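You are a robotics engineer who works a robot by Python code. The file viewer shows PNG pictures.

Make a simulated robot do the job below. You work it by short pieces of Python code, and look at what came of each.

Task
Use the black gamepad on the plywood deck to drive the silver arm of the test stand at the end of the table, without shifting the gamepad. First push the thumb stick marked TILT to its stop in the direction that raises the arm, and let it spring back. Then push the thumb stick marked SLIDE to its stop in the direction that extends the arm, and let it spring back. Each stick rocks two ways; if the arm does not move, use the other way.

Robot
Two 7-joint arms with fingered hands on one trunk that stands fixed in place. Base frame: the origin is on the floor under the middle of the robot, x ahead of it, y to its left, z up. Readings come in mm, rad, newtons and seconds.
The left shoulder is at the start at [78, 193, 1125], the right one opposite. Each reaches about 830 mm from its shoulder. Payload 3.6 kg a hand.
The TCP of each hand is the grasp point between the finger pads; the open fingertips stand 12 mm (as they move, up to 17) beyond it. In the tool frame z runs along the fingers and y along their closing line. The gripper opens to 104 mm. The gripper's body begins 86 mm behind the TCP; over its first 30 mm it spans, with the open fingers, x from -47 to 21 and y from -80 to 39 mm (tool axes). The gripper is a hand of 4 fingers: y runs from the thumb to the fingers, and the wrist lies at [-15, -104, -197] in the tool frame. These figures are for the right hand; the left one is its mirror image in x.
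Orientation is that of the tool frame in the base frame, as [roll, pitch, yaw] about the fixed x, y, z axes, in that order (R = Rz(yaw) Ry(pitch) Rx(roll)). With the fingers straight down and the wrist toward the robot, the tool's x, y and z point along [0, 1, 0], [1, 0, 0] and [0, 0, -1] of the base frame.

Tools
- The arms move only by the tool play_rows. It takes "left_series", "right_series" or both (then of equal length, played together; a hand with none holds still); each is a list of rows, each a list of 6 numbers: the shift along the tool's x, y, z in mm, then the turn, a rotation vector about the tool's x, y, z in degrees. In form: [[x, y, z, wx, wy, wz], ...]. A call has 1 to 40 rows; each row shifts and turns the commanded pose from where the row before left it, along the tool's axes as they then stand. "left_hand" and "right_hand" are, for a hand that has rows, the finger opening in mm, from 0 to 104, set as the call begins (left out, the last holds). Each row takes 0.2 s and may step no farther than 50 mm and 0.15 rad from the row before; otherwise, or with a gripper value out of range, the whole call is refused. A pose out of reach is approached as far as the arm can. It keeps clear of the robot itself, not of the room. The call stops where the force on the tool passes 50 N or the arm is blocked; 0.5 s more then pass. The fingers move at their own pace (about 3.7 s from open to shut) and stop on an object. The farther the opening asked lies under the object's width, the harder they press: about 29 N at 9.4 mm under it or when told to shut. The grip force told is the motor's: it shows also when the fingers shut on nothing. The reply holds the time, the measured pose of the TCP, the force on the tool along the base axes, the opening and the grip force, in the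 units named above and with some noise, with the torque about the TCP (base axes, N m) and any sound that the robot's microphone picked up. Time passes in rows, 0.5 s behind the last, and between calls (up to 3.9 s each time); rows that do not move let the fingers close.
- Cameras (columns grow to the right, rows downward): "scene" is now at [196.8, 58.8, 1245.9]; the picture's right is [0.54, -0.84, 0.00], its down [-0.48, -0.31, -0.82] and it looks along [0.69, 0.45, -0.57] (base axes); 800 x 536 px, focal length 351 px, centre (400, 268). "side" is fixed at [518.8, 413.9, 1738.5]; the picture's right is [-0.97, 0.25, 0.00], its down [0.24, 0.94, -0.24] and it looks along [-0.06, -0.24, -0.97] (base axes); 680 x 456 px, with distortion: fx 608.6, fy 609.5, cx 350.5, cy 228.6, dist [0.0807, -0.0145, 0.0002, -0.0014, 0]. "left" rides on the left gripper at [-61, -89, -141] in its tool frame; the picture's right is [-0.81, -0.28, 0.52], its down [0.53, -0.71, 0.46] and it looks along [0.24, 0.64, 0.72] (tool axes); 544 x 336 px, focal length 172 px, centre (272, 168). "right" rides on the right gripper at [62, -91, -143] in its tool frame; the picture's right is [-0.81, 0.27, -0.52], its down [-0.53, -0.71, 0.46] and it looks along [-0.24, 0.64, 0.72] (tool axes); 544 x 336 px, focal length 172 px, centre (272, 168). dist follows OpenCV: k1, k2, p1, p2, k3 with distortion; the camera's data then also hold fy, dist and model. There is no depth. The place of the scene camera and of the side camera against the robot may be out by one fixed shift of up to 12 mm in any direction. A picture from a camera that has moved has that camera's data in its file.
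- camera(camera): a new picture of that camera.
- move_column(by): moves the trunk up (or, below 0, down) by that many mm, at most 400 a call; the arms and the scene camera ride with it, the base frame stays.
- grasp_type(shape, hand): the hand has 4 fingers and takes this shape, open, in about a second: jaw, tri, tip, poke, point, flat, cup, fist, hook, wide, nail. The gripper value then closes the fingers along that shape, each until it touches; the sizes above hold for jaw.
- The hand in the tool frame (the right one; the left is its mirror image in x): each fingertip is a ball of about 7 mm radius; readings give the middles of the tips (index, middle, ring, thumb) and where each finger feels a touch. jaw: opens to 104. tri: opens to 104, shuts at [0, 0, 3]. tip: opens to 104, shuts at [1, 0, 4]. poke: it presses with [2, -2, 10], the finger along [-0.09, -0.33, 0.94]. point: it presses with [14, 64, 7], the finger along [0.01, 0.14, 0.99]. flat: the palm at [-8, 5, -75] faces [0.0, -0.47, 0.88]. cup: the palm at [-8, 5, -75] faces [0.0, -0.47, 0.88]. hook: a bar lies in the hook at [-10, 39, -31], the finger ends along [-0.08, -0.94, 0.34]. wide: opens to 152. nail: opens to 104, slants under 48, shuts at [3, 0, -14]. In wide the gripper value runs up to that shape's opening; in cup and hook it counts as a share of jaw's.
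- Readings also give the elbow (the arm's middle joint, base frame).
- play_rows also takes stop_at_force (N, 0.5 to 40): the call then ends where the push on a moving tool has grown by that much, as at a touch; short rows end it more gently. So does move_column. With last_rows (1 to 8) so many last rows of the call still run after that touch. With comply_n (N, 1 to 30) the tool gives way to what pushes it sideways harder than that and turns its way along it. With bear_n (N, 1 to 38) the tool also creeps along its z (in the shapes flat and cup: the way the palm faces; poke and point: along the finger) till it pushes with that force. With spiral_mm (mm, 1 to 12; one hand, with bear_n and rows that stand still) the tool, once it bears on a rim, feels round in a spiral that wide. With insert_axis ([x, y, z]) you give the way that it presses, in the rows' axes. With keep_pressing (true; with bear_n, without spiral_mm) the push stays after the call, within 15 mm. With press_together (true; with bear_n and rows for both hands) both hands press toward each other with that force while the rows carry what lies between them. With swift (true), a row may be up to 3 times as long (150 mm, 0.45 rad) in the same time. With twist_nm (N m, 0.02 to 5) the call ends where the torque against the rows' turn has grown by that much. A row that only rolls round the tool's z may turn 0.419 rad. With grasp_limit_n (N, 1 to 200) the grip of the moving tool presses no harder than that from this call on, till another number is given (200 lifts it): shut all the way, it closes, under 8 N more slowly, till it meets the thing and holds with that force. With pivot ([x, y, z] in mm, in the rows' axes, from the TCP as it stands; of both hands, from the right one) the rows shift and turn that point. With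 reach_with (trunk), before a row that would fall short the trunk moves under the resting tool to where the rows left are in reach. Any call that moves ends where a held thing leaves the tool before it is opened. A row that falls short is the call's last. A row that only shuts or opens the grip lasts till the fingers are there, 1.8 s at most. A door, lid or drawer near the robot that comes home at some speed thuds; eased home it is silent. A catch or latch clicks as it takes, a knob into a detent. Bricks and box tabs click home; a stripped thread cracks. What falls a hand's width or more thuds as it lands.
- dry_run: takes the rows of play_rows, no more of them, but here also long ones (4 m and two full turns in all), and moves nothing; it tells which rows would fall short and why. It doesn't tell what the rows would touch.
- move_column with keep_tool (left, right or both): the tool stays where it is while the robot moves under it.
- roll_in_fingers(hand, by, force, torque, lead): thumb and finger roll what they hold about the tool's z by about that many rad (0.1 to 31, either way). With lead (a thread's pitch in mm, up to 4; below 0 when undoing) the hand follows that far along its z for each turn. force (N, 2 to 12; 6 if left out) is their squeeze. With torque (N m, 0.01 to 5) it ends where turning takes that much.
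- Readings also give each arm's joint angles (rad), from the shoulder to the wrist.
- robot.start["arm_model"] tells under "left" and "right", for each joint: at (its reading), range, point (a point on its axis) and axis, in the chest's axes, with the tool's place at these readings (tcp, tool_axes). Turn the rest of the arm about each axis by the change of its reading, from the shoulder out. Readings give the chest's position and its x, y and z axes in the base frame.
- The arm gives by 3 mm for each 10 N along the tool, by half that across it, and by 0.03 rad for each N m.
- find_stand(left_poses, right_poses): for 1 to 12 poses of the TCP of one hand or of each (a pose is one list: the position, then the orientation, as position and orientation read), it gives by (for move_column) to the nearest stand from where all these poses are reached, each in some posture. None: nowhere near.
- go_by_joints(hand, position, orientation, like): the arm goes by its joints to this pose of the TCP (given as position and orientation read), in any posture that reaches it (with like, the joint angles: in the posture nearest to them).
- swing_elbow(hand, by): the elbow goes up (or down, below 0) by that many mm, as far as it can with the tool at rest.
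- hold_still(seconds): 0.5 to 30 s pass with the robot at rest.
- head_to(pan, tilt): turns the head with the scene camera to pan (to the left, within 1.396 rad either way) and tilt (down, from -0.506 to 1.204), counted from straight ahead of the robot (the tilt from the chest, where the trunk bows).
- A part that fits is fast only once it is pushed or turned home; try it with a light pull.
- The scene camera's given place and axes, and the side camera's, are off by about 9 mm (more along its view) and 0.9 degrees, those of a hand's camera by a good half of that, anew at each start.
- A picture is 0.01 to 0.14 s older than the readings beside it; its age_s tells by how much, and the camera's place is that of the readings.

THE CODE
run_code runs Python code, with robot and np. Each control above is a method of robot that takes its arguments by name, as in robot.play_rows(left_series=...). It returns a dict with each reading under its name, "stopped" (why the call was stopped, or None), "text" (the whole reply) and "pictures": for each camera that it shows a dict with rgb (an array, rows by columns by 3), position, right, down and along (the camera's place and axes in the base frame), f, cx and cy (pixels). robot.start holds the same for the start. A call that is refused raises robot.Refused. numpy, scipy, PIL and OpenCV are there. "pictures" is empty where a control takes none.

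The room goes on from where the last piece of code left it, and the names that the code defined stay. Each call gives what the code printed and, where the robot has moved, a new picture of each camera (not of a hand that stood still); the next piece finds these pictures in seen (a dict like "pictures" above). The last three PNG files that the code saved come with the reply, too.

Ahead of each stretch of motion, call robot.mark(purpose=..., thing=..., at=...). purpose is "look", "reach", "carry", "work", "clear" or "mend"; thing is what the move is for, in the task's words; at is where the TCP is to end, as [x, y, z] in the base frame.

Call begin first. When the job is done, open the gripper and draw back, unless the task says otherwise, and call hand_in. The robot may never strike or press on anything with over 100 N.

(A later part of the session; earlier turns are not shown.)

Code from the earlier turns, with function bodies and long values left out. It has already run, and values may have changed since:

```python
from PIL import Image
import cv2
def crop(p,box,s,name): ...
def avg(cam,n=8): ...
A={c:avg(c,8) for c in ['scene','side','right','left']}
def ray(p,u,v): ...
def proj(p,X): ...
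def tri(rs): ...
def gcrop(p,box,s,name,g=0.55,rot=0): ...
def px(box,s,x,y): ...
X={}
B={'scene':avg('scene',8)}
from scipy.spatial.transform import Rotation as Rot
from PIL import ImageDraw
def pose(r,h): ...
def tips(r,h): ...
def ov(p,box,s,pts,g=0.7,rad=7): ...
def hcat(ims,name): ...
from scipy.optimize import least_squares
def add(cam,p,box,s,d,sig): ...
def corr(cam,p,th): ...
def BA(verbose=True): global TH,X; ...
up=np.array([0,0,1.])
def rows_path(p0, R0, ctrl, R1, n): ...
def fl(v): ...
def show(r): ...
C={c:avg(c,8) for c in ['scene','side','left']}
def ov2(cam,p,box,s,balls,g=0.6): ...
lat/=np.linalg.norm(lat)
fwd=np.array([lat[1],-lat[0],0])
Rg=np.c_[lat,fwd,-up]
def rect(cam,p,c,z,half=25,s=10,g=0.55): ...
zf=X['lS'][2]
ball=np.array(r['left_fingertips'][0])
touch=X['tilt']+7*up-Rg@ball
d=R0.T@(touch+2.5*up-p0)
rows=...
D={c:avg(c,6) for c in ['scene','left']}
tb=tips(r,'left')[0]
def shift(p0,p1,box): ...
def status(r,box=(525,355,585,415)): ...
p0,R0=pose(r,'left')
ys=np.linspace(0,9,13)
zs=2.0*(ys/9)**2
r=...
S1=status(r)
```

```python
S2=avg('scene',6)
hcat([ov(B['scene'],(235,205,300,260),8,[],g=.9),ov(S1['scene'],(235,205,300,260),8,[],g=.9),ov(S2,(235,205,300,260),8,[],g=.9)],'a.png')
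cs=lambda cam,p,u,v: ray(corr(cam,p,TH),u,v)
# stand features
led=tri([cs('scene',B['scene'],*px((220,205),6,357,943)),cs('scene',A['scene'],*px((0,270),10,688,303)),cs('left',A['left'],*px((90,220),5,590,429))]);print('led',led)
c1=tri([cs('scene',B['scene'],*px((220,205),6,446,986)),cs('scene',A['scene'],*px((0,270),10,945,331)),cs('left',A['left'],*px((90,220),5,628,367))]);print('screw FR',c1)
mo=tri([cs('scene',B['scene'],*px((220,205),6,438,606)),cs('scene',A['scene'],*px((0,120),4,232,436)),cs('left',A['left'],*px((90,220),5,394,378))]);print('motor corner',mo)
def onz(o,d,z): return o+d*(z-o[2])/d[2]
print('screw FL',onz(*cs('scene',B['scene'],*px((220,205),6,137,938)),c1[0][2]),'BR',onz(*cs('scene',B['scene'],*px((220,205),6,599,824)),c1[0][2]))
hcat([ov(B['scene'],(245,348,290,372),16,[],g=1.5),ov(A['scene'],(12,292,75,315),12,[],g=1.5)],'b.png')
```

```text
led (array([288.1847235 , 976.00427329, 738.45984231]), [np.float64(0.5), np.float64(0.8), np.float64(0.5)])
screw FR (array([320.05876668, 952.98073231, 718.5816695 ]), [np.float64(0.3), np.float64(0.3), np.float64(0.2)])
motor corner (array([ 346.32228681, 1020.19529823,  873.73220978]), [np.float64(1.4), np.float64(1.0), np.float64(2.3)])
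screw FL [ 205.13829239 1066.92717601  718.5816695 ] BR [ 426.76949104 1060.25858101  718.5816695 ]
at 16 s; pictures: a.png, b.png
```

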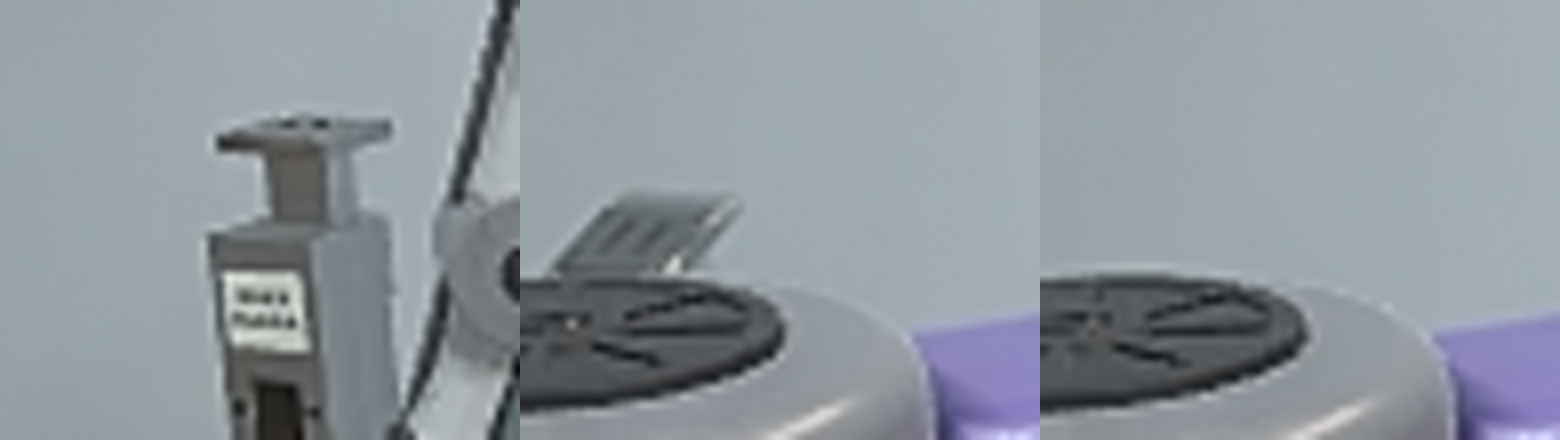

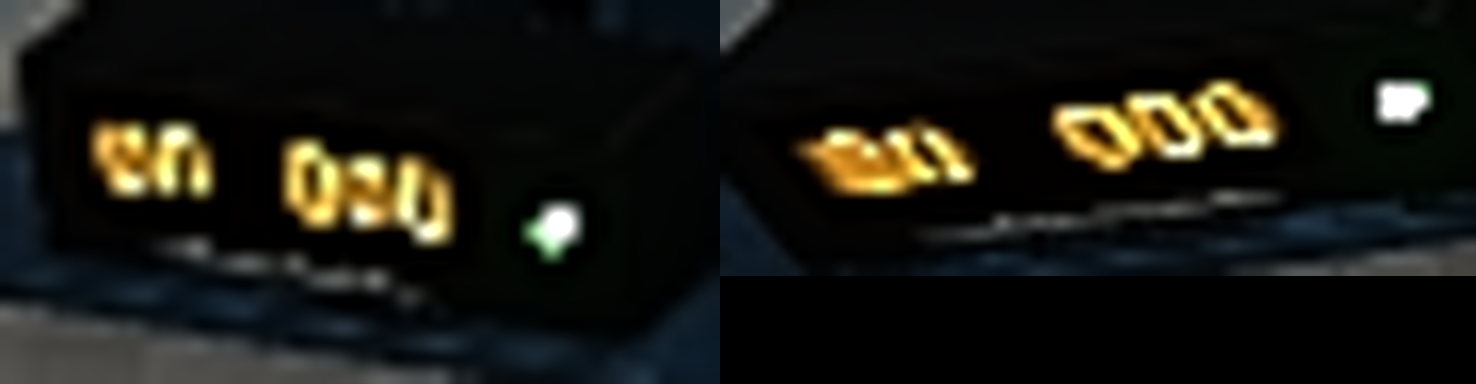

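```python
FR=c1[0]; FL=np.array([205.1,1066.9,718.6]); nl=(FL-FR)/np.linalg.norm(FL-FR); fr=np.array([-nl[1],nl[0],0]); mid=(FR+FL)/2; print(nl,fr)
def onpl(cam,p,u,v,off=0):
    o,d=cs(cam,p,u,v); P_=o+d*((mid+off*nl-o)@nl)/(d@nl); return np.array([(P_-mid)@fr,P_[2]]).round(0)
print('tip0',onpl('scene',B['scene'],*px((235,205),8,304,126)))
print('front face top',onpl('scene',B['scene'],*px((220,205),6,286,178)),'front face bottom',onpl('scene',B['scene'],*px((220,205),6,342,686)))
print('left cam: front face bottom',onpl('left',A['left'],*px((90,220),5,412,452)),'window low',onpl('left',A['left'],*px((90,220),5,358,458)),'window hi',onpl('left',A['left'],*px((90,220),5,100,502)))
print('scene: window low',onpl('scene',B['scene'],*px((220,205),6,334,603)),'hi',onpl('scene',B['scene'],*px((220,205),6,298,288)))
print('tip1',onpl('scene',S1['scene'],*px((235,205),8,115,238)))
S3={c:avg(c,3) for c in ['scene','left']}
ov(S3['scene'],(150,200,400,430),4,[],g=.9).save('a.png')
Image.fromarray(S3['left']['rgb']).resize((1088,672),Image.BICUBIC).save('b.png')
```

```text
[-7.10310929e-01  7.03888039e-01  1.13261081e-04] [-0.70388804 -0.71031093  0.        ]
tip0 [ -96. 1105.]
front face top [ -65. 1074.] front face bottom [-64. 829.]
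left cam: front face bottom [-60. 833.] window low [-63. 872.] window hi [ -60. 1023.]
scene: window low [-65. 871.] hi [ -65. 1024.]
tip1 [   8. 1089.]
at 18 s; pictures: a.png, b.png
```

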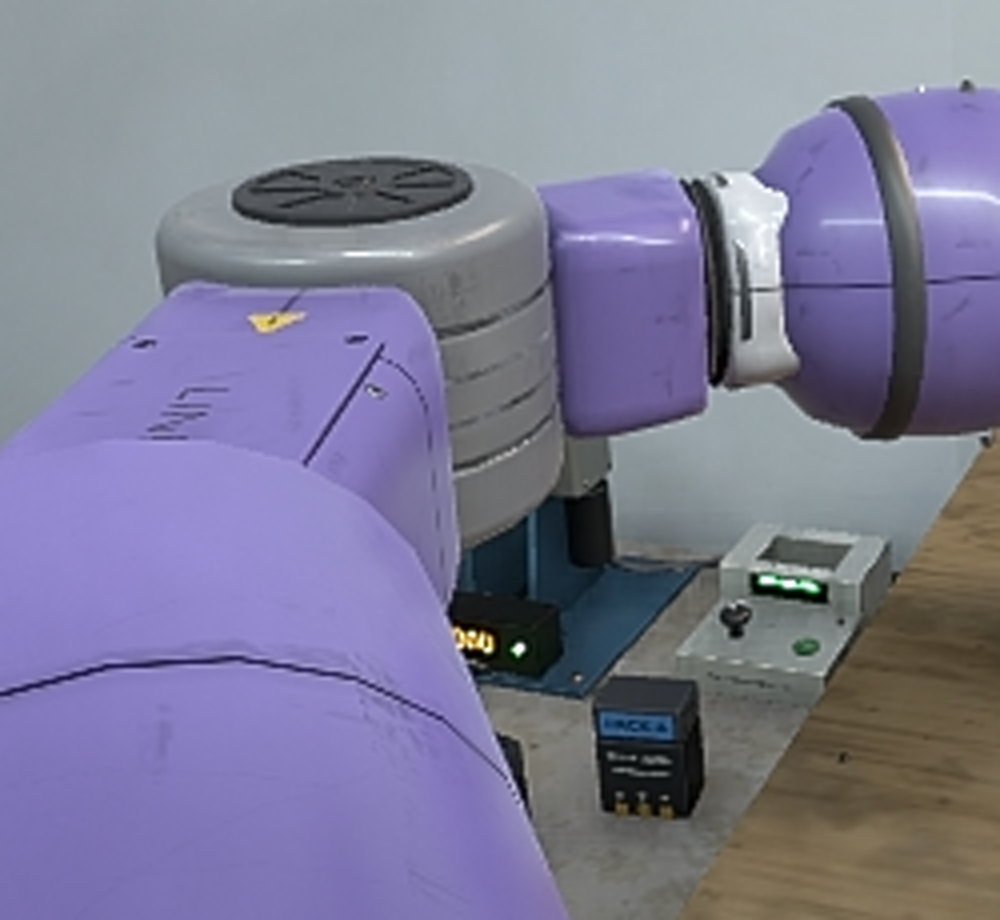

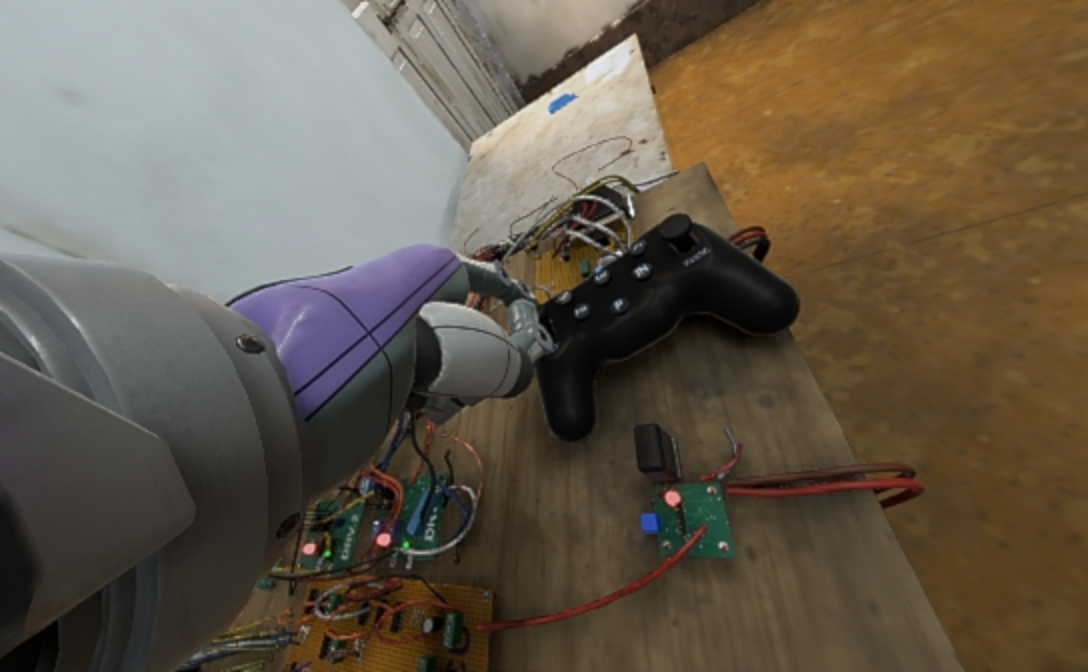

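```python
p0,R0=pose(r,'left')
robot.mark(purpose="work",thing="thumb stick marked TILT",at=fl(p0+2*fwd-0.6*up))
r=robot.play_rows(left_series=[[0,0.5,0.15,0,0,0]]*4+[[0]*6]*4,bear_n=3,keep_pressing=True); show(r)
S4=status(r)
hcat([ov2('scene',p,(540,368,576,400),14,[],g=.5) for p in (B['scene'],S2,S4['scene'])],'b.png')
```

```text
t 19.6 stop None
left_position: [561.6, 416.9, 930.5]
left_orientation: [3.136, 0.0, 1.143]
left_force: [0.2, 0.2, 2.2]
left_mean force: [-0.24, 0.39, 2.49]
left_still pressing with: 3
left_moment: [-0.12, -0.15, 0.01]
left_gripper_width: 0.0
left_grasp_force: 0.1
left_shape: point
left_fingertips: [[-14.0, 64.1, 0.4], [9.1, -6.8, -58.0], [25.5, -9.5, -63.1], [-18.2, 31.0, -26.9]]
left_touch: [[-14.2, 61.4, 4.3], -, -, -]
left_joint angles: [-0.894, 1.824, 1.407, 1.468, 1.819, -0.92, -0.354]
left_elbow: [183.5, 485.8, 1135.6]
left joints allow a turn about the tool's z of: [1.047, -2.967]
index ball [614.1 377.6 930.5]
pad px: scene L handle (array([0.16, 0.14]), 0.991) R handle (array([-0.04,  0.04]), 0.986) side front (array([-0.04, -0.07]), 0.993)
force lat,fwd,down [ 0.3  0.1 -2.2]
ball- tilt [-0.6 13.9 -3.4]
ball- slide [98.6 13.9 -3.8]
at 20 s; pictures: scene, left, side, a.png, b.png
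```

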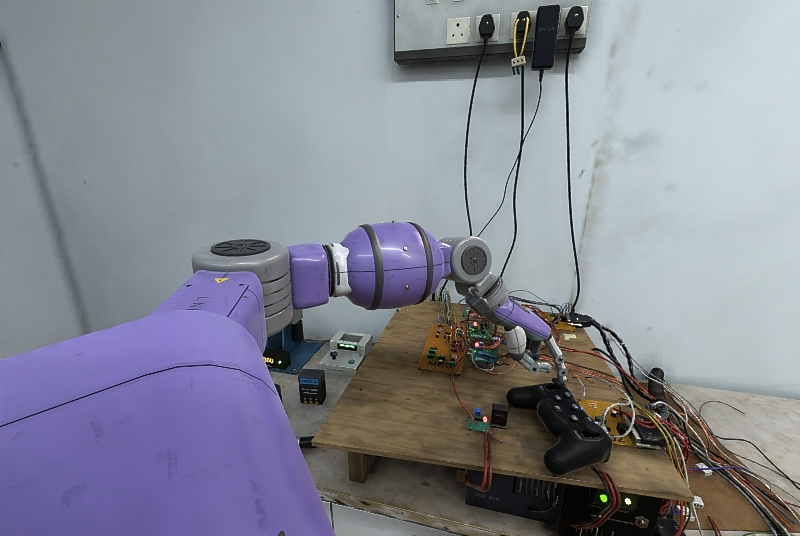

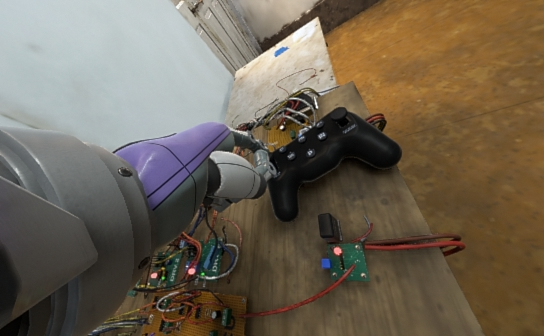

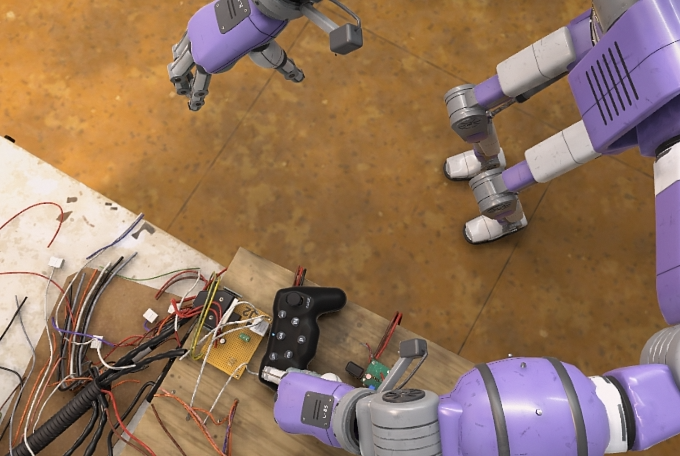

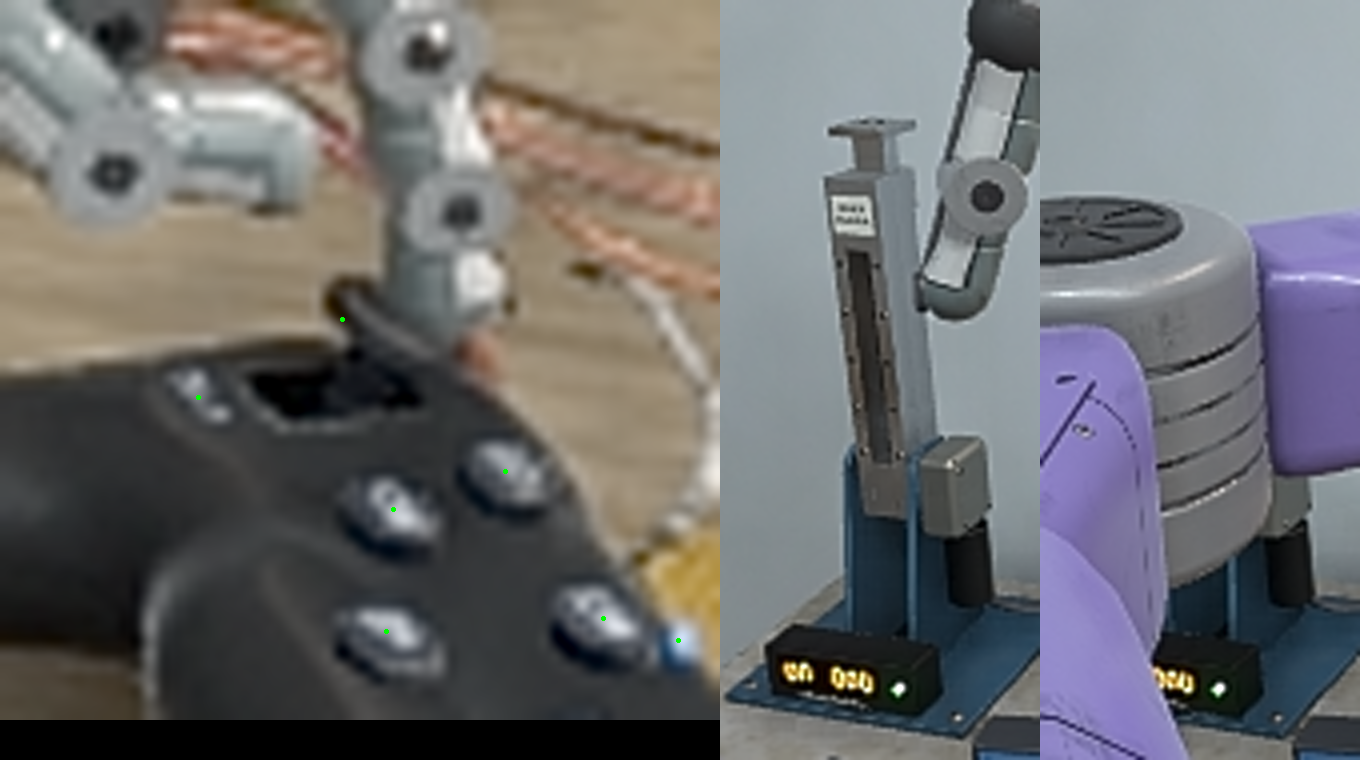

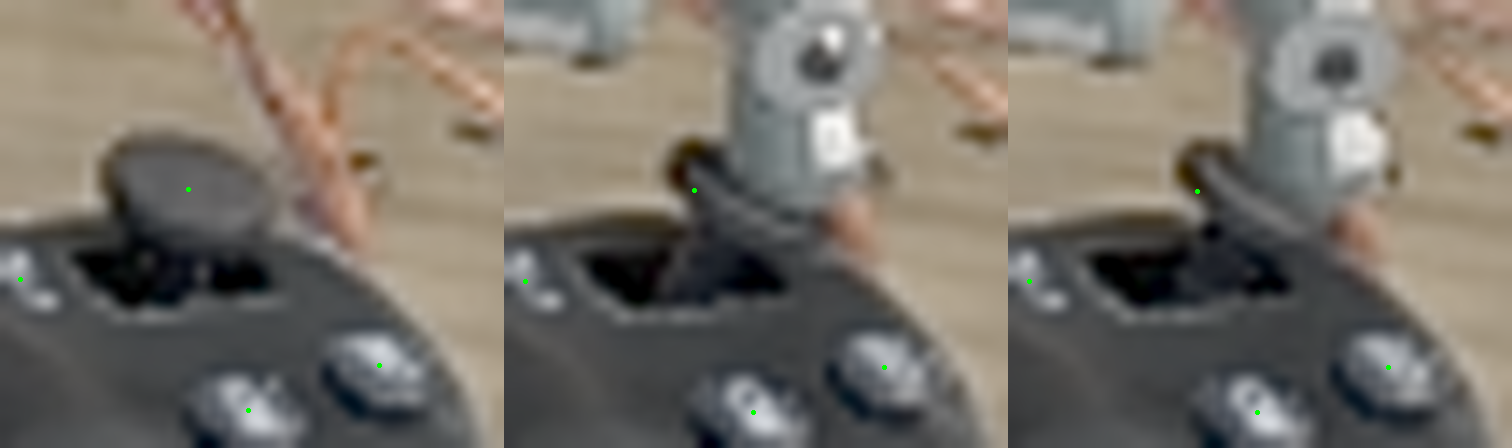

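```python
def capdraw(p,box,s,k,th,L,cam='scene'):
    q=corr(cam,p,TH); im=ov(q,box,s,[],g=.5); d=ImageDraw.Draw(im); th=np.radians(th)
    n=np.cos(th)*up+np.sin(th)*fwd; t=np.cos(th)*fwd-np.sin(th)*up; pv=X[k]-L*up
    for h,col in((0,(255,0,0)),(3,(0,255,255))):
        d.line([tuple((proj(q,pv+(L-h)*n+9*(np.cos(a)*t+np.sin(a)*lat))-box[:2])*s) for a in np.linspace(0,2*np.pi,40)],fill=col)
    d.text((5,5),f'{np.degrees(th):.0f} {L}',fill=(255,255,0)); return im
bx=(542,370,570,396)
hcat([capdraw(B['scene'],bx,13,'tilt',0,15)]+[capdraw(S4['scene'],bx,13,'tilt',a,L) for a,L in((20,20),(25,16),(30,13))],'a.png')
```

```text
at 20 s; pictures: a.png
```

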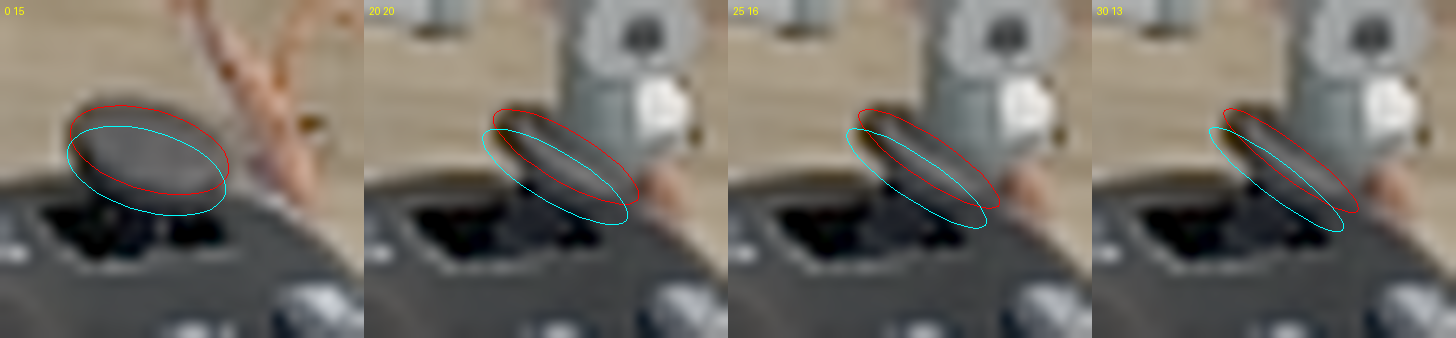

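```python
p0,R0=pose(r,'left')
robot.mark(purpose="work",thing="thumb stick marked TILT",at=fl(p0+1.2*fwd-1*up))
r=robot.play_rows(left_series=[[0,0.3,0.1,0,0,0]]*4+[[0]*6]*4,bear_n=5,keep_pressing=True); show(r)
S5=status(r)
hcat([capdraw(p,bx,16,'tilt',24,17) for p in (S2,S4['scene'],S5['scene'])],'b.png')
print(shift(S2,S4['scene'],(549,376,556,383)),shift(S2,S5['scene'],(549,376,556,383)))
```

```text
t 21.6 stop None
left_position: [562.9, 417.5, 929.5]
left_orientation: [3.131, 0.0, 1.143]
left_force: [-0.6, 1.1, 4.0]
left_mean force: [-0.61, 0.34, 4.55]
left_still pressing with: 5
left_moment: [-0.15, -0.2, 0.02]
left_gripper_width: 0.0
left_grasp_force: 0.1
left_shape: point
left_fingertips: [[-14.0, 64.1, 0.4], [9.1, -6.8, -58.0], [25.5, -9.5, -63.1], [-18.2, 31.0, -26.9]]
left_touch: [[-13.7, 61.0, 4.7], -, -, -]
left_joint angles: [-0.897, 1.826, 1.405, 1.466, 1.824, -0.909, -0.358]
left_elbow: [184.6, 486.5, 1132.0]
left joints allow a turn about the tool's z of: [1.222, -2.967]
index ball [615.4 378.2 929.8]
pad px: scene L handle (array([0.22, 0.16]), 0.989) R handle (array([0.02, 0.03]), 0.987) side front (array([-0.03, -0.07]), 0.993)
force lat,fwd,down [ 0.8 -1.  -4. ]
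ball- tilt [ 0.5 14.8 -2.8]
ball- slide [99.7 14.8 -3.1]
(array([ 0.49, -0.03]), 0.979) (array([0.54, 0.01]), 0.977)
at 22 s; pictures: scene, side, a.png, b.png
```

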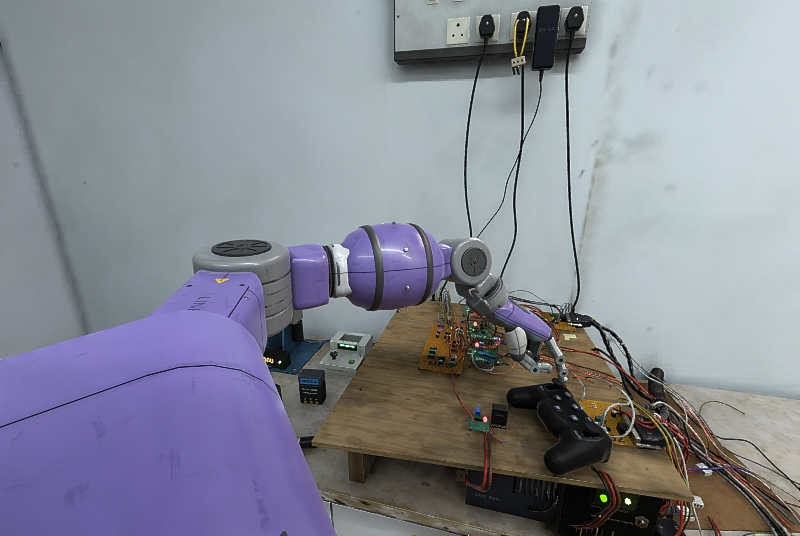

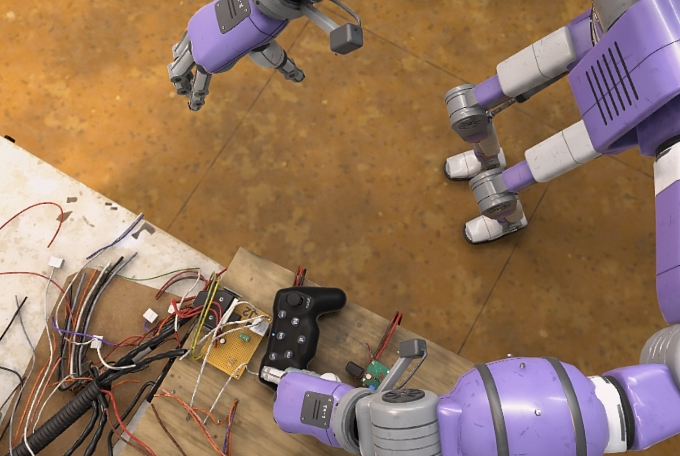

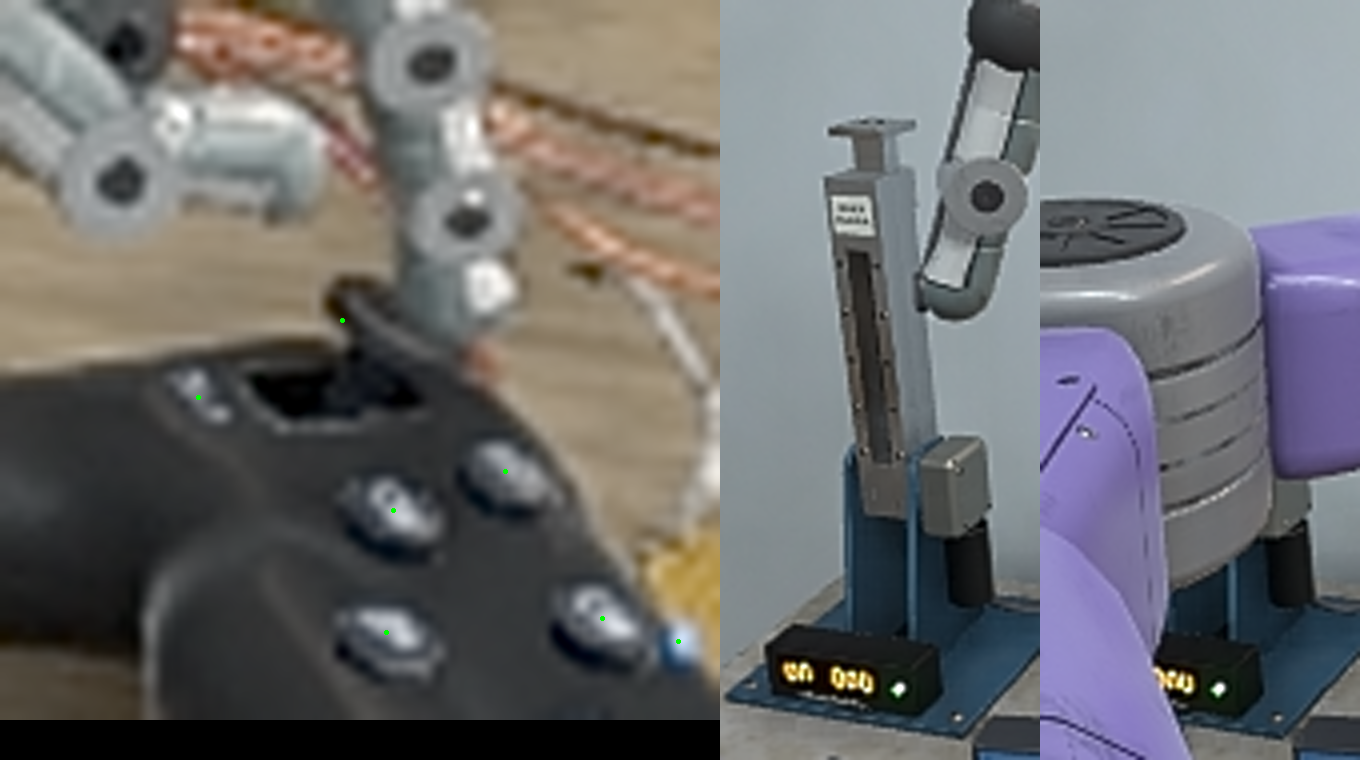

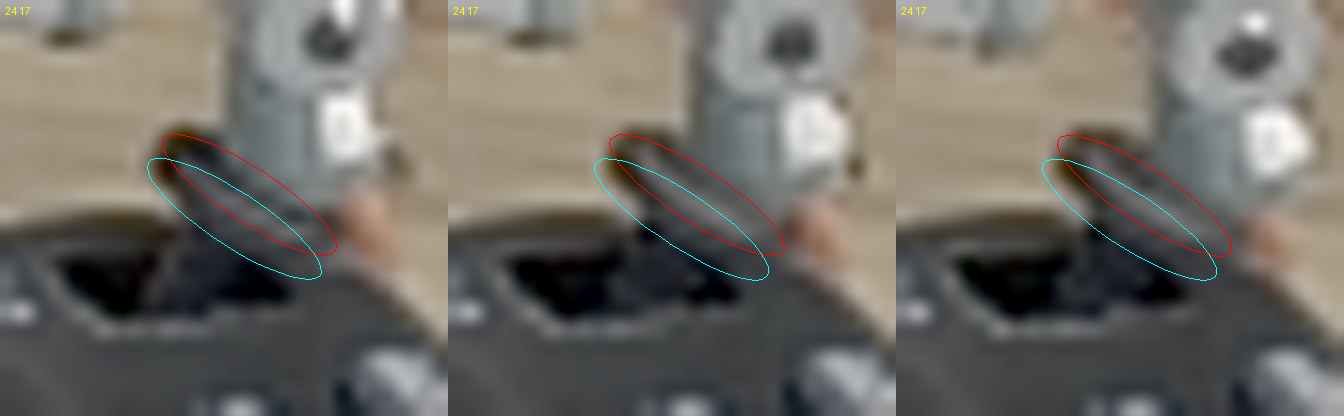

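```python
p0,R0=pose(r,'left'); ball=np.array([-13.8,63.2,0])
goal=X['tilt']+(7+18)*up+4*fwd-Rg@ball
robot.mark(purpose="clear",thing="thumb stick marked TILT",at=fl(goal))
r=robot.play_rows(left_series=rows_path(p0,R0,[p0+14*up,goal],R0,6)); show(r)
robot.mark(purpose="look",thing="silver arm of the test stand",at=fl(goal))
r=robot.swing_elbow(hand='left',by=-125); show(r)
S6=status(r)
ov(S6['scene'],(190,205,340,400),5,[],g=.9).save('b.png')
```

```text
t 23.1 stop None
left_position: [554.8, 420.5, 948.9]
left_orientation: [-3.141, -0.001, 1.144]
left_force: [-0.3, -0.5, -0.6]
left_moment: [0.06, 0.03, 0.0]
left_gripper_width: 95.7
left_grasp_force: 0.1
left_shape: point
left_fingertips: [[-13.8, 61.8, -0.6], [9.1, -6.8, -58.0], [25.5, -9.5, -63.1], [-18.2, 31.0, -26.9]]
left_joint angles: [-0.822, 1.803, 1.374, 1.491, 1.82, -0.962, -0.344]
left_elbow: [175.0, 491.6, 1142.6]
left joints allow a turn about the tool's z of: [1.222, -2.967]
index ball [605.3 382.4 949.4]
t 24.3 stop None
left_position: [554.8, 420.6, 948.8]
left_orientation: [-3.141, -0.001, 1.144]
left_force: [0.1, 0.4, -0.4]
left_moment: [0.01, -0.02, -0.02]
left_gripper_width: 95.7
left_grasp_force: 0.1
left_shape: point
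left_fingertips: [[-13.8, 61.8, -0.6], [9.1, -6.8, -58.0], [25.5, -9.5, -63.1], [-18.2, 31.0, -26.9]]
left_joint angles: [-1.073, 1.799, 1.703, 1.491, 1.745, -1.037, -0.325]
left_elbow: [177.8, 488.1, 1122.9]
left hand out of reach, approached as far as the arm can: row 1
index ball [605.3 382.5 949.3]
pad px: scene L handle (array([ 0.08, -0.91]), 0.986) R handle (array([ 0.09, -1.14]), 0.98) side front (array([-0.03, -0.07]), 0.993)
force lat,fwd,down [ 0.4 -0.1  0.4]
ball- tilt [  0.2   3.9 -22.3]
ball- slide [ 99.4   3.9 -22.7]
at 24 s; pictures: scene, left, side, a.png, b.png
```

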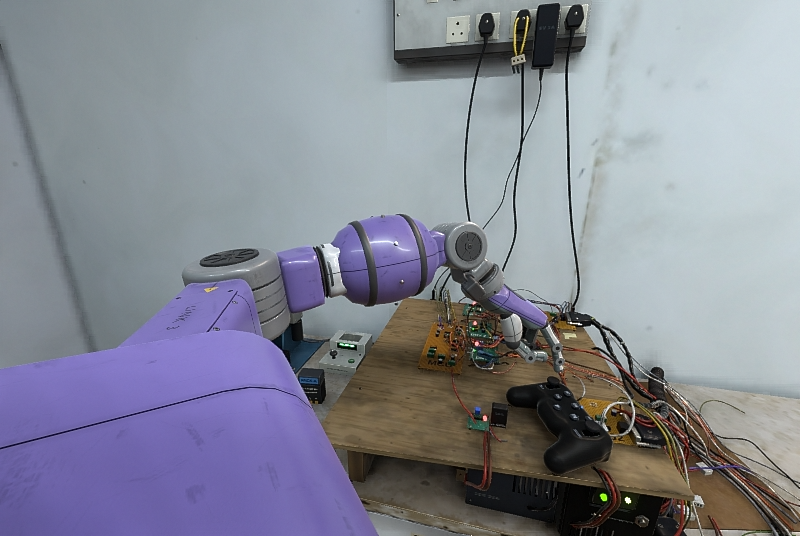

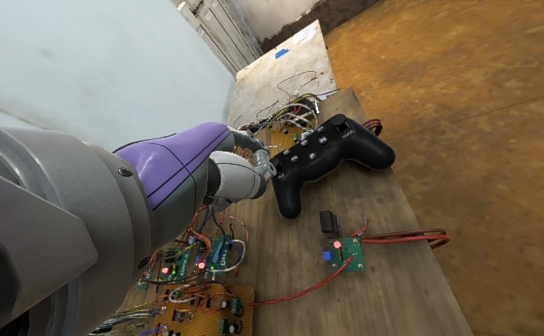

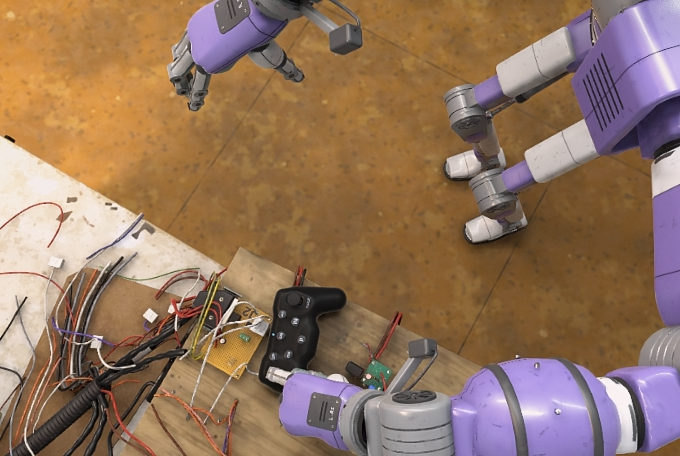

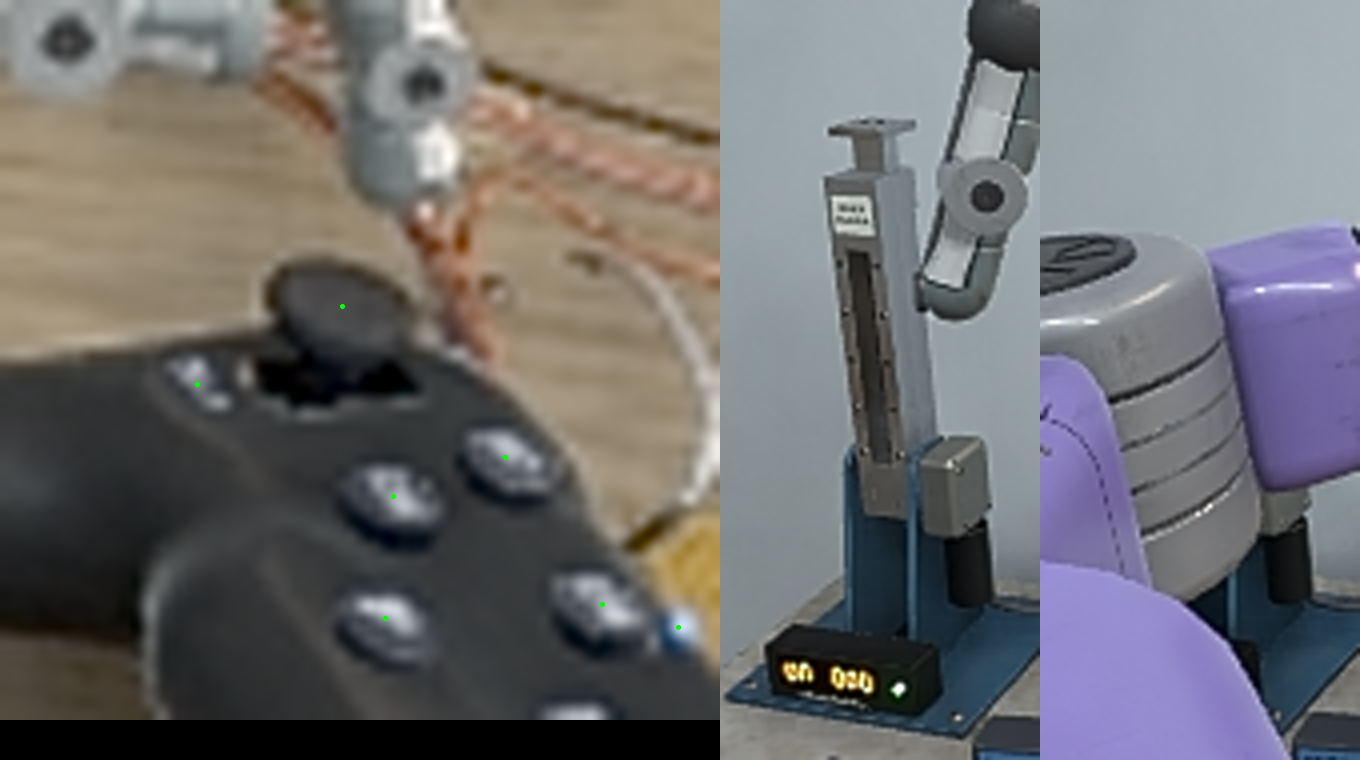

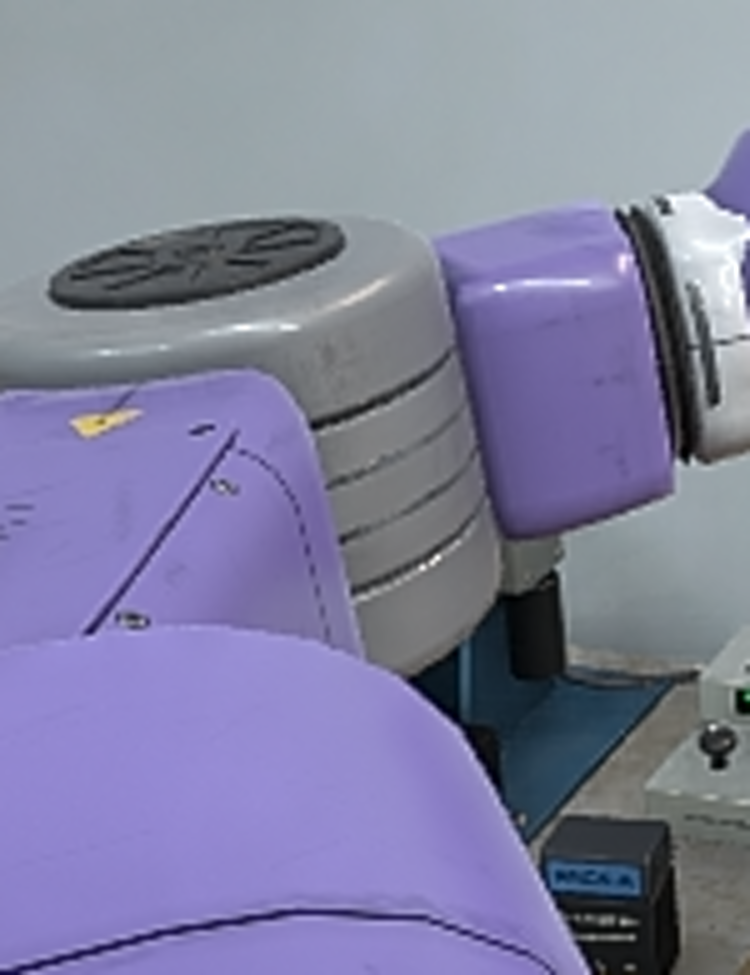

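```python
AM=robot.start['arm_model']['left']
print(r['chest position'],r['chest axes'],r['trunk travel left (down, up)'],S6['scene']['position'])
def fk(q,cp,ca):
    Rm=np.eye(3);t=np.zeros(3);pts=[]
    for i in range(7):
        p=np.array(AM['point'][i]); pts.append(Rm@p+t)
        Ri=Rot.from_rotvec(np.array(AM['axis'][i])*(q[i]-AM['at'][i])).as_matrix()
        t=t+Rm@(p-Ri@p); Rm=Rm@Ri
    Cm=np.array(ca).T
    return np.array([cp+Cm@p for p in pts]),cp+Cm@(Rm@np.array(AM['tcp'])+t),Cm@Rm@np.array(AM['tool_axes']).T
q=np.array(r['left_joint angles']); cp=np.array(r['chest position']); ca=r['chest axes']
pts,tc,Rt=fk(q,cp,ca); print(pts.round(),tc.round(),Rt.round(2))
lo,hi=np.array(AM['range']).T
def ik(p,Rw,ez,q0,cp):
    def f(q):
        pts,tc,Rt=fk(q,cp,ca); return np.r_[tc-p,200*Rot.from_matrix(Rw.T@Rt).as_rotvec(),0.2*(pts[3,2]-ez),0.5*(q-q0)]
    s=least_squares(f,np.clip(q0,lo+.06,hi-.06),bounds=(lo+.05,hi-.05)); return s.x,np.abs(s.fun[:6]).max()
pv=mid-92*fr; pv[2]=865
TG={'disp':np.array([250,1012,740.]),'pivot':pv}
for a in(45,90):
    for l in(240,330): TG[f't{a}_{l}']=pv+l*(np.sin(np.radians(a))*fr+np.cos(np.radians(a))*up)
def segd(a,b,c,d):
    u=np.linspace(0,1,40)[:,None]; P_=c+(d-c)*u; v=(b-a)/np.linalg.norm(b-a); return np.linalg.norm(np.cross(P_-a,v),axis=1).min()
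def vis(q,cp,cam):
    pts,tc,_=fk(q,cp,ca); caps=[(pts[1],pts[2],62),(pts[2],pts[3],42),(pts[3],pts[3]+.1,58),(pts[3],pts[4],40),(pts[4]*.6+pts[5]*.4,pts[4]*.4+pts[5]*.6,56),(pts[5],pts[6],40),(pts[6],tc,40)]
    return {k:int(min(segd(cam,t,a,b)-rr for a,b,rr in caps)) for k,t in TG.items()}
cam=corr('scene',S6['scene'],TH)['position']; print(cam,vis(q,cp,cam))
for nm,dp in(('tilt',0*lat),('slide',-99*lat)):
  for dz in(0,80,170):
    qq=q.copy()
    for ez in(1080,1130,1180,1220,1250,1290,1330):
        qq,e=ik(tc+dp,Rt,ez,qq,cp+dz*up); print(nm,dz,ez,fk(qq,cp+dz*up,ca)[0][3].round(),round(e,1),qq[[0,4,5]].round(2),vis(qq,cp+dz*up,cam+dz*up))
```

```text
[60.8, 0.7, 1134.2] [[0.8548, 0.0, -0.5189], [0.0, 1.0, 0.0], [0.5189, 0.0, 0.8548]] [-358.0, 178.0] [ 164.4  101.4 1278.7]
[[  78.  125. 1124.]
 [  78.  193. 1124.]
 [  99.  284. 1123.]
 [ 177.  491. 1123.]
 [ 272.  506. 1130.]
 [ 465.  477. 1147.]
 [ 495.  464. 1103.]] [554. 421. 949.] [[ 0.41  0.91  0.  ]
 [ 0.91 -0.41  0.  ]
 [ 0.   -0.   -1.  ]]
[ 146.21754012   94.98506831 1266.41782331] {'disp': 3, 'pivot': -17, 't45_240': -22, 't45_330': 6, 't90_240': -31, 't90_330': -40}
tilt 0 1080 [ 177.  491. 1121.] 0.1 [-1.1   1.74 -1.04] {'disp': 2, 'pivot': -19, 't45_240': -20, 't45_330': 8, 't90_240': -32, 't90_330': -40}
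tilt 0 1130 [ 176.  491. 1130.] 0.0 [-0.96  1.78 -1.01] {'disp': 5, 'pivot': -11, 't45_240': -29, 't45_330': 0, 't90_240': -28, 't90_330': -39}
tilt 0 1180 [ 177.  485. 1180.] 0.0 [-0.32  2.02 -0.83] {'disp': 8, 'pivot': 17, 't45_240': -39, 't45_330': -34, 't90_240': -14, 't90_330': -26}
tilt 0 1220 [ 185.  472. 1220.] 0.0 [-0.1   2.29 -0.69] {'disp': 3, 'pivot': 18, 't45_240': -24, 't45_330': -36, 't90_240': -11, 't90_330': -28}
tilt 0 1250 [ 195.  455. 1250.] 0.0 [-0.04  2.57 -0.6 ] {'disp': -1, 'pivot': 15, 't45_240': -22, 't45_330': -40, 't90_240': -16, 't90_330': -33}
tilt 0 1290 [ 205.  439. 1271.] 0.7 [-0.02  2.81 -0.55] {'disp': -5, 'pivot': 11, 't45_240': -23, 't45_330': -41, 't90_240': -21, 't90_330': -36}
tilt 0 1330 [ 205.  437. 1274.] 2.1 [-0.01  2.81 -0.54] {'disp': -5, 'pivot': 10, 't45_240': -22, 't45_330': -40, 't90_240': -21, 't90_330': -36}
tilt 80 1080 [ 180.  489. 1193.] 0.5 [-1.1  1.8 -0.8] {'disp': 8, 'pivot': -6, 't45_240': -47, 't45_330': -17, 't90_240': -20, 't90_330': -29}
tilt 80 1130 [ 180.  489. 1193.] 0.3 [-1.1  1.8 -0.8] {'disp': 8, 'pivot': -6, 't45_240': -47, 't45_330': -17, 't90_240': -20, 't90_330': -29}
tilt 80 1180 [ 180.  490. 1193.] 0.1 [-1.1  1.8 -0.8] {'disp': 8, 'pivot': -6, 't45_240': -47, 't45_330': -17, 't90_240': -20, 't90_330': -29}
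tilt 80 1220 [ 185.  487. 1220.] 0.0 [-0.73  1.94 -0.7 ] {'disp': 4, 'pivot': 7, 't45_240': -40, 't45_330': -26, 't90_240': -15, 't90_330': -28}
tilt 80 1250 [ 194.  480. 1250.] 0.0 [-0.46  2.15 -0.58] {'disp': 0, 'pivot': 11, 't45_240': -32, 't45_330': -27, 't90_240': -16, 't90_330': -33}
tilt 80 1290 [ 214.  462. 1290.] 0.0 [-0.28  2.58 -0.45] {'disp': -7, 'pivot': 6, 't45_240': -30, 't45_330': -33, 't90_240': -24, 't90_330': -39}
tilt 80 1330 [ 224.  451. 1307.] 0.8 [-0.25  2.81 -0.41] {'disp': -10, 'pivot': 3, 't45_240': -31, 't45_330': -34, 't90_240': -28, 't90_330': -41}
tilt 170 1080 [ 206.  479. 1273.] 1.0 [-1.1   2.03 -0.52] {'disp': -3, 'pivot': -5, 't45_240': -33, 't45_330': -11, 't90_240': -20, 't90_330': -37}
tilt 170 1130 [ 205.  479. 1273.] 0.8 [-1.1   2.03 -0.52] {'disp': -3, 'pivot': -5, 't45_240': -33, 't45_330': -11, 't90_240': -20, 't90_330': -37}
tilt 170 1180 [ 205.  479. 1273.] 0.5 [-1.1   2.03 -0.52] {'disp': -3, 'pivot': -5, 't45_240': -33, 't45_330': -11, 't90_240': -20, 't90_330': -37}
tilt 170 1220 [ 205.  479. 1273.] 0.3 [-1.1   2.02 -0.52] {'disp': -3, 'pivot': -5, 't45_240': -33, 't45_330': -11, 't90_240': -20, 't90_330': -37}
tilt 170 1250 [ 205.  479. 1273.] 0.1 [-1.1   2.02 -0.52] {'disp': -3, 'pivot': -5, 't45_240': -33, 't45_330': -11, 't90_240': -20, 't90_330': -37}
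tilt 170 1290 [ 213.  476. 1290.] 0.0 [-0.92  2.18 -0.45] {'disp': -6, 'pivot': -3, 't45_240': -37, 't45_330': -17, 't90_240': -23, 't90_330': -39}
tilt 170 1330 [ 241.  458. 1329.] 0.0 [-0.65  2.81 -0.33] {'disp': -16, 'pivot': -9, 't45_240': -38, 't45_330': -21, 't90_240': -34, 't90_330': -45}
slide 0 1080 [ 157.  496. 1122.] 0.1 [-1.1   1.54 -1.01] {'disp': 15, 'pivot': -20, 't45_240': -18, 't45_330': 1, 't90_240': -19, 't90_330': -32}
slide 0 1130 [ 156.  497. 1130.] 0.0 [-0.94  1.56 -0.98] {'disp': 17, 'pivot': -14, 't45_240': -24, 't45_330': -5, 't90_240': -16, 't90_330': -29}
slide 0 1180 [ 156.  492. 1180.] 0.0 [-0.16  1.69 -0.8 ] {'disp': 14, 'pivot': 21, 't45_240': -31, 't45_330': -53, 't90_240': -3, 't90_330': -17}
slide 0 1220 [ 160.  480. 1220.] 0.0 [ 0.06  1.82 -0.64] {'disp': 11, 'pivot': 31, 't45_240': -6, 't45_330': -30, 't90_240': -3, 't90_330': -21}
slide 0 1250 [ 165.  466. 1250.] 0.0 [ 0.13  1.96 -0.52] {'disp': 8, 'pivot': 26, 't45_240': -3, 't45_330': -24, 't90_240': -7, 't90_330': -23}
slide 0 1290 [ 178.  439. 1290.] 0.0 [ 0.15  2.28 -0.37] {'disp': 3, 'pivot': 18, 't45_240': -4, 't45_330': -21, 't90_240': -12, 't90_330': -27}
slide 0 1330 [ 193.  409. 1320.] 0.4 [ 0.14  2.81 -0.27] {'disp': -1, 'pivot': 10, 't45_240': -8, 't45_330': -23, 't90_240': -18, 't90_330': -30}
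slide 80 1080 [ 160.  495. 1195.] 0.5 [-1.1   1.45 -0.77] {'disp': 13, 'pivot': -13, 't45_240': -42, 't45_330': -29, 't90_240': -9, 't90_330': -20}
slide 80 1130 [ 160.  496. 1195.] 0.3 [-1.1   1.45 -0.77] {'disp': 13, 'pivot': -13, 't45_240': -41, 't45_330': -29, 't90_240': -9, 't90_330': -20}
slide 80 1180 [ 160.  496. 1195.] 0.1 [-1.1   1.45 -0.77] {'disp': 13, 'pivot': -13, 't45_240': -41, 't45_330': -29, 't90_240': -9, 't90_330': -20}
slide 80 1220 [ 165.  494. 1220.] 0.0 [-0.65  1.5  -0.67] {'disp': 10, 'pivot': 4, 't45_240': -38, 't45_330': -46, 't90_240': -5, 't90_330': -23}
slide 80 1250 [ 173.  488. 1250.] 0.0 [-0.34  1.57 -0.55] {'disp': 7, 'pivot': 25, 't45_240': -18, 't45_330': -41, 't90_240': -9, 't90_330': -26}
slide 80 1290 [ 188.  474. 1290.] 0.0 [-0.16  1.7  -0.39] {'disp': 1, 'pivot': 18, 't45_240': -15, 't45_330': -35, 't90_240': -15, 't90_330': -30}
slide 80 1330 [ 208.  449. 1330.] 0.0 [-0.1  2.  -0.2] {'disp': -5, 'pivot': 8, 't45_240': -18, 't45_330': -35, 't90_240': -22, 't90_330': -34}
slide 170 1080 [ 185.  487. 1274.] 0.9 [-1.1   1.34 -0.48] {'disp': 2, 'pivot': -2, 't45_240': -36, 't45_330': -27, 't90_240': -14, 't90_330': -31}
slide 170 1130 [ 185.  487. 1274.] 0.7 [-1.1   1.34 -0.48] {'disp': 2, 'pivot': -2, 't45_240': -36, 't45_330': -27, 't90_240': -14, 't90_330': -31}
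slide 170 1180 [ 185.  487. 1275.] 0.5 [-1.1   1.34 -0.48] {'disp': 2, 'pivot': -2, 't45_240': -36, 't45_330': -27, 't90_240': -14, 't90_330': -31}
slide 170 1220 [ 185.  487. 1275.] 0.3 [-1.1   1.34 -0.48] {'disp': 3, 'pivot': -2, 't45_240': -35, 't45_330': -27, 't90_240': -14, 't90_330': -31}
slide 170 1250 [ 184.  487. 1275.] 0.1 [-1.1   1.34 -0.48] {'disp': 3, 'pivot': -2, 't45_240': -35, 't45_330': -27, 't90_240': -14, 't90_330': -31}
slide 170 1290 [ 192.  485. 1290.] 0.0 [-0.91  1.36 -0.42] {'disp': 0, 'pivot': 10, 't45_240': -33, 't45_330': -28, 't90_240': -17, 't90_330': -33}
slide 170 1330 [ 216.  472. 1330.] 0.0 [-0.59  1.38 -0.24] {'disp': -7, 'pivot': 4, 't45_240': -32, 't45_330': -33, 't90_240': -25, 't90_330': -37}
at 24 s; pictures: none, as the robot has not moved
```

```python
robot.mark(purpose="look",thing="silver arm of the test stand",at=fl(r['left_position']))
r=robot.swing_elbow(hand='left',by=105); show(r)
S7={'scene':avg('scene',8)}
ov(S7['scene'],(200,230,340,400),6,[],g=.9).save('b.png')
```

```text
t 26.4 stop None
left_position: [555.0, 420.4, 949.0]
left_orientation: [3.14, -0.001, 1.144]
left_force: [-0.6, -0.6, -0.6]
left_moment: [0.01, -0.05, 0.01]
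left_gripper_width: 95.7
left_grasp_force: 0.0
left_shape: point
left_fingertips: [[-13.8, 61.8, -0.6], [9.1, -6.8, -58.0], [25.5, -9.5, -63.1], [-18.2, 31.0, -26.9]]
left_joint angles: [-0.103, 2.016, 0.333, 1.491, 2.309, -0.674, -0.557]
left_elbow: [183.9, 470.1, 1224.7]
index ball [605.5 382.3 949.7]
at 26 s; pictures: scene, side, b.png
```

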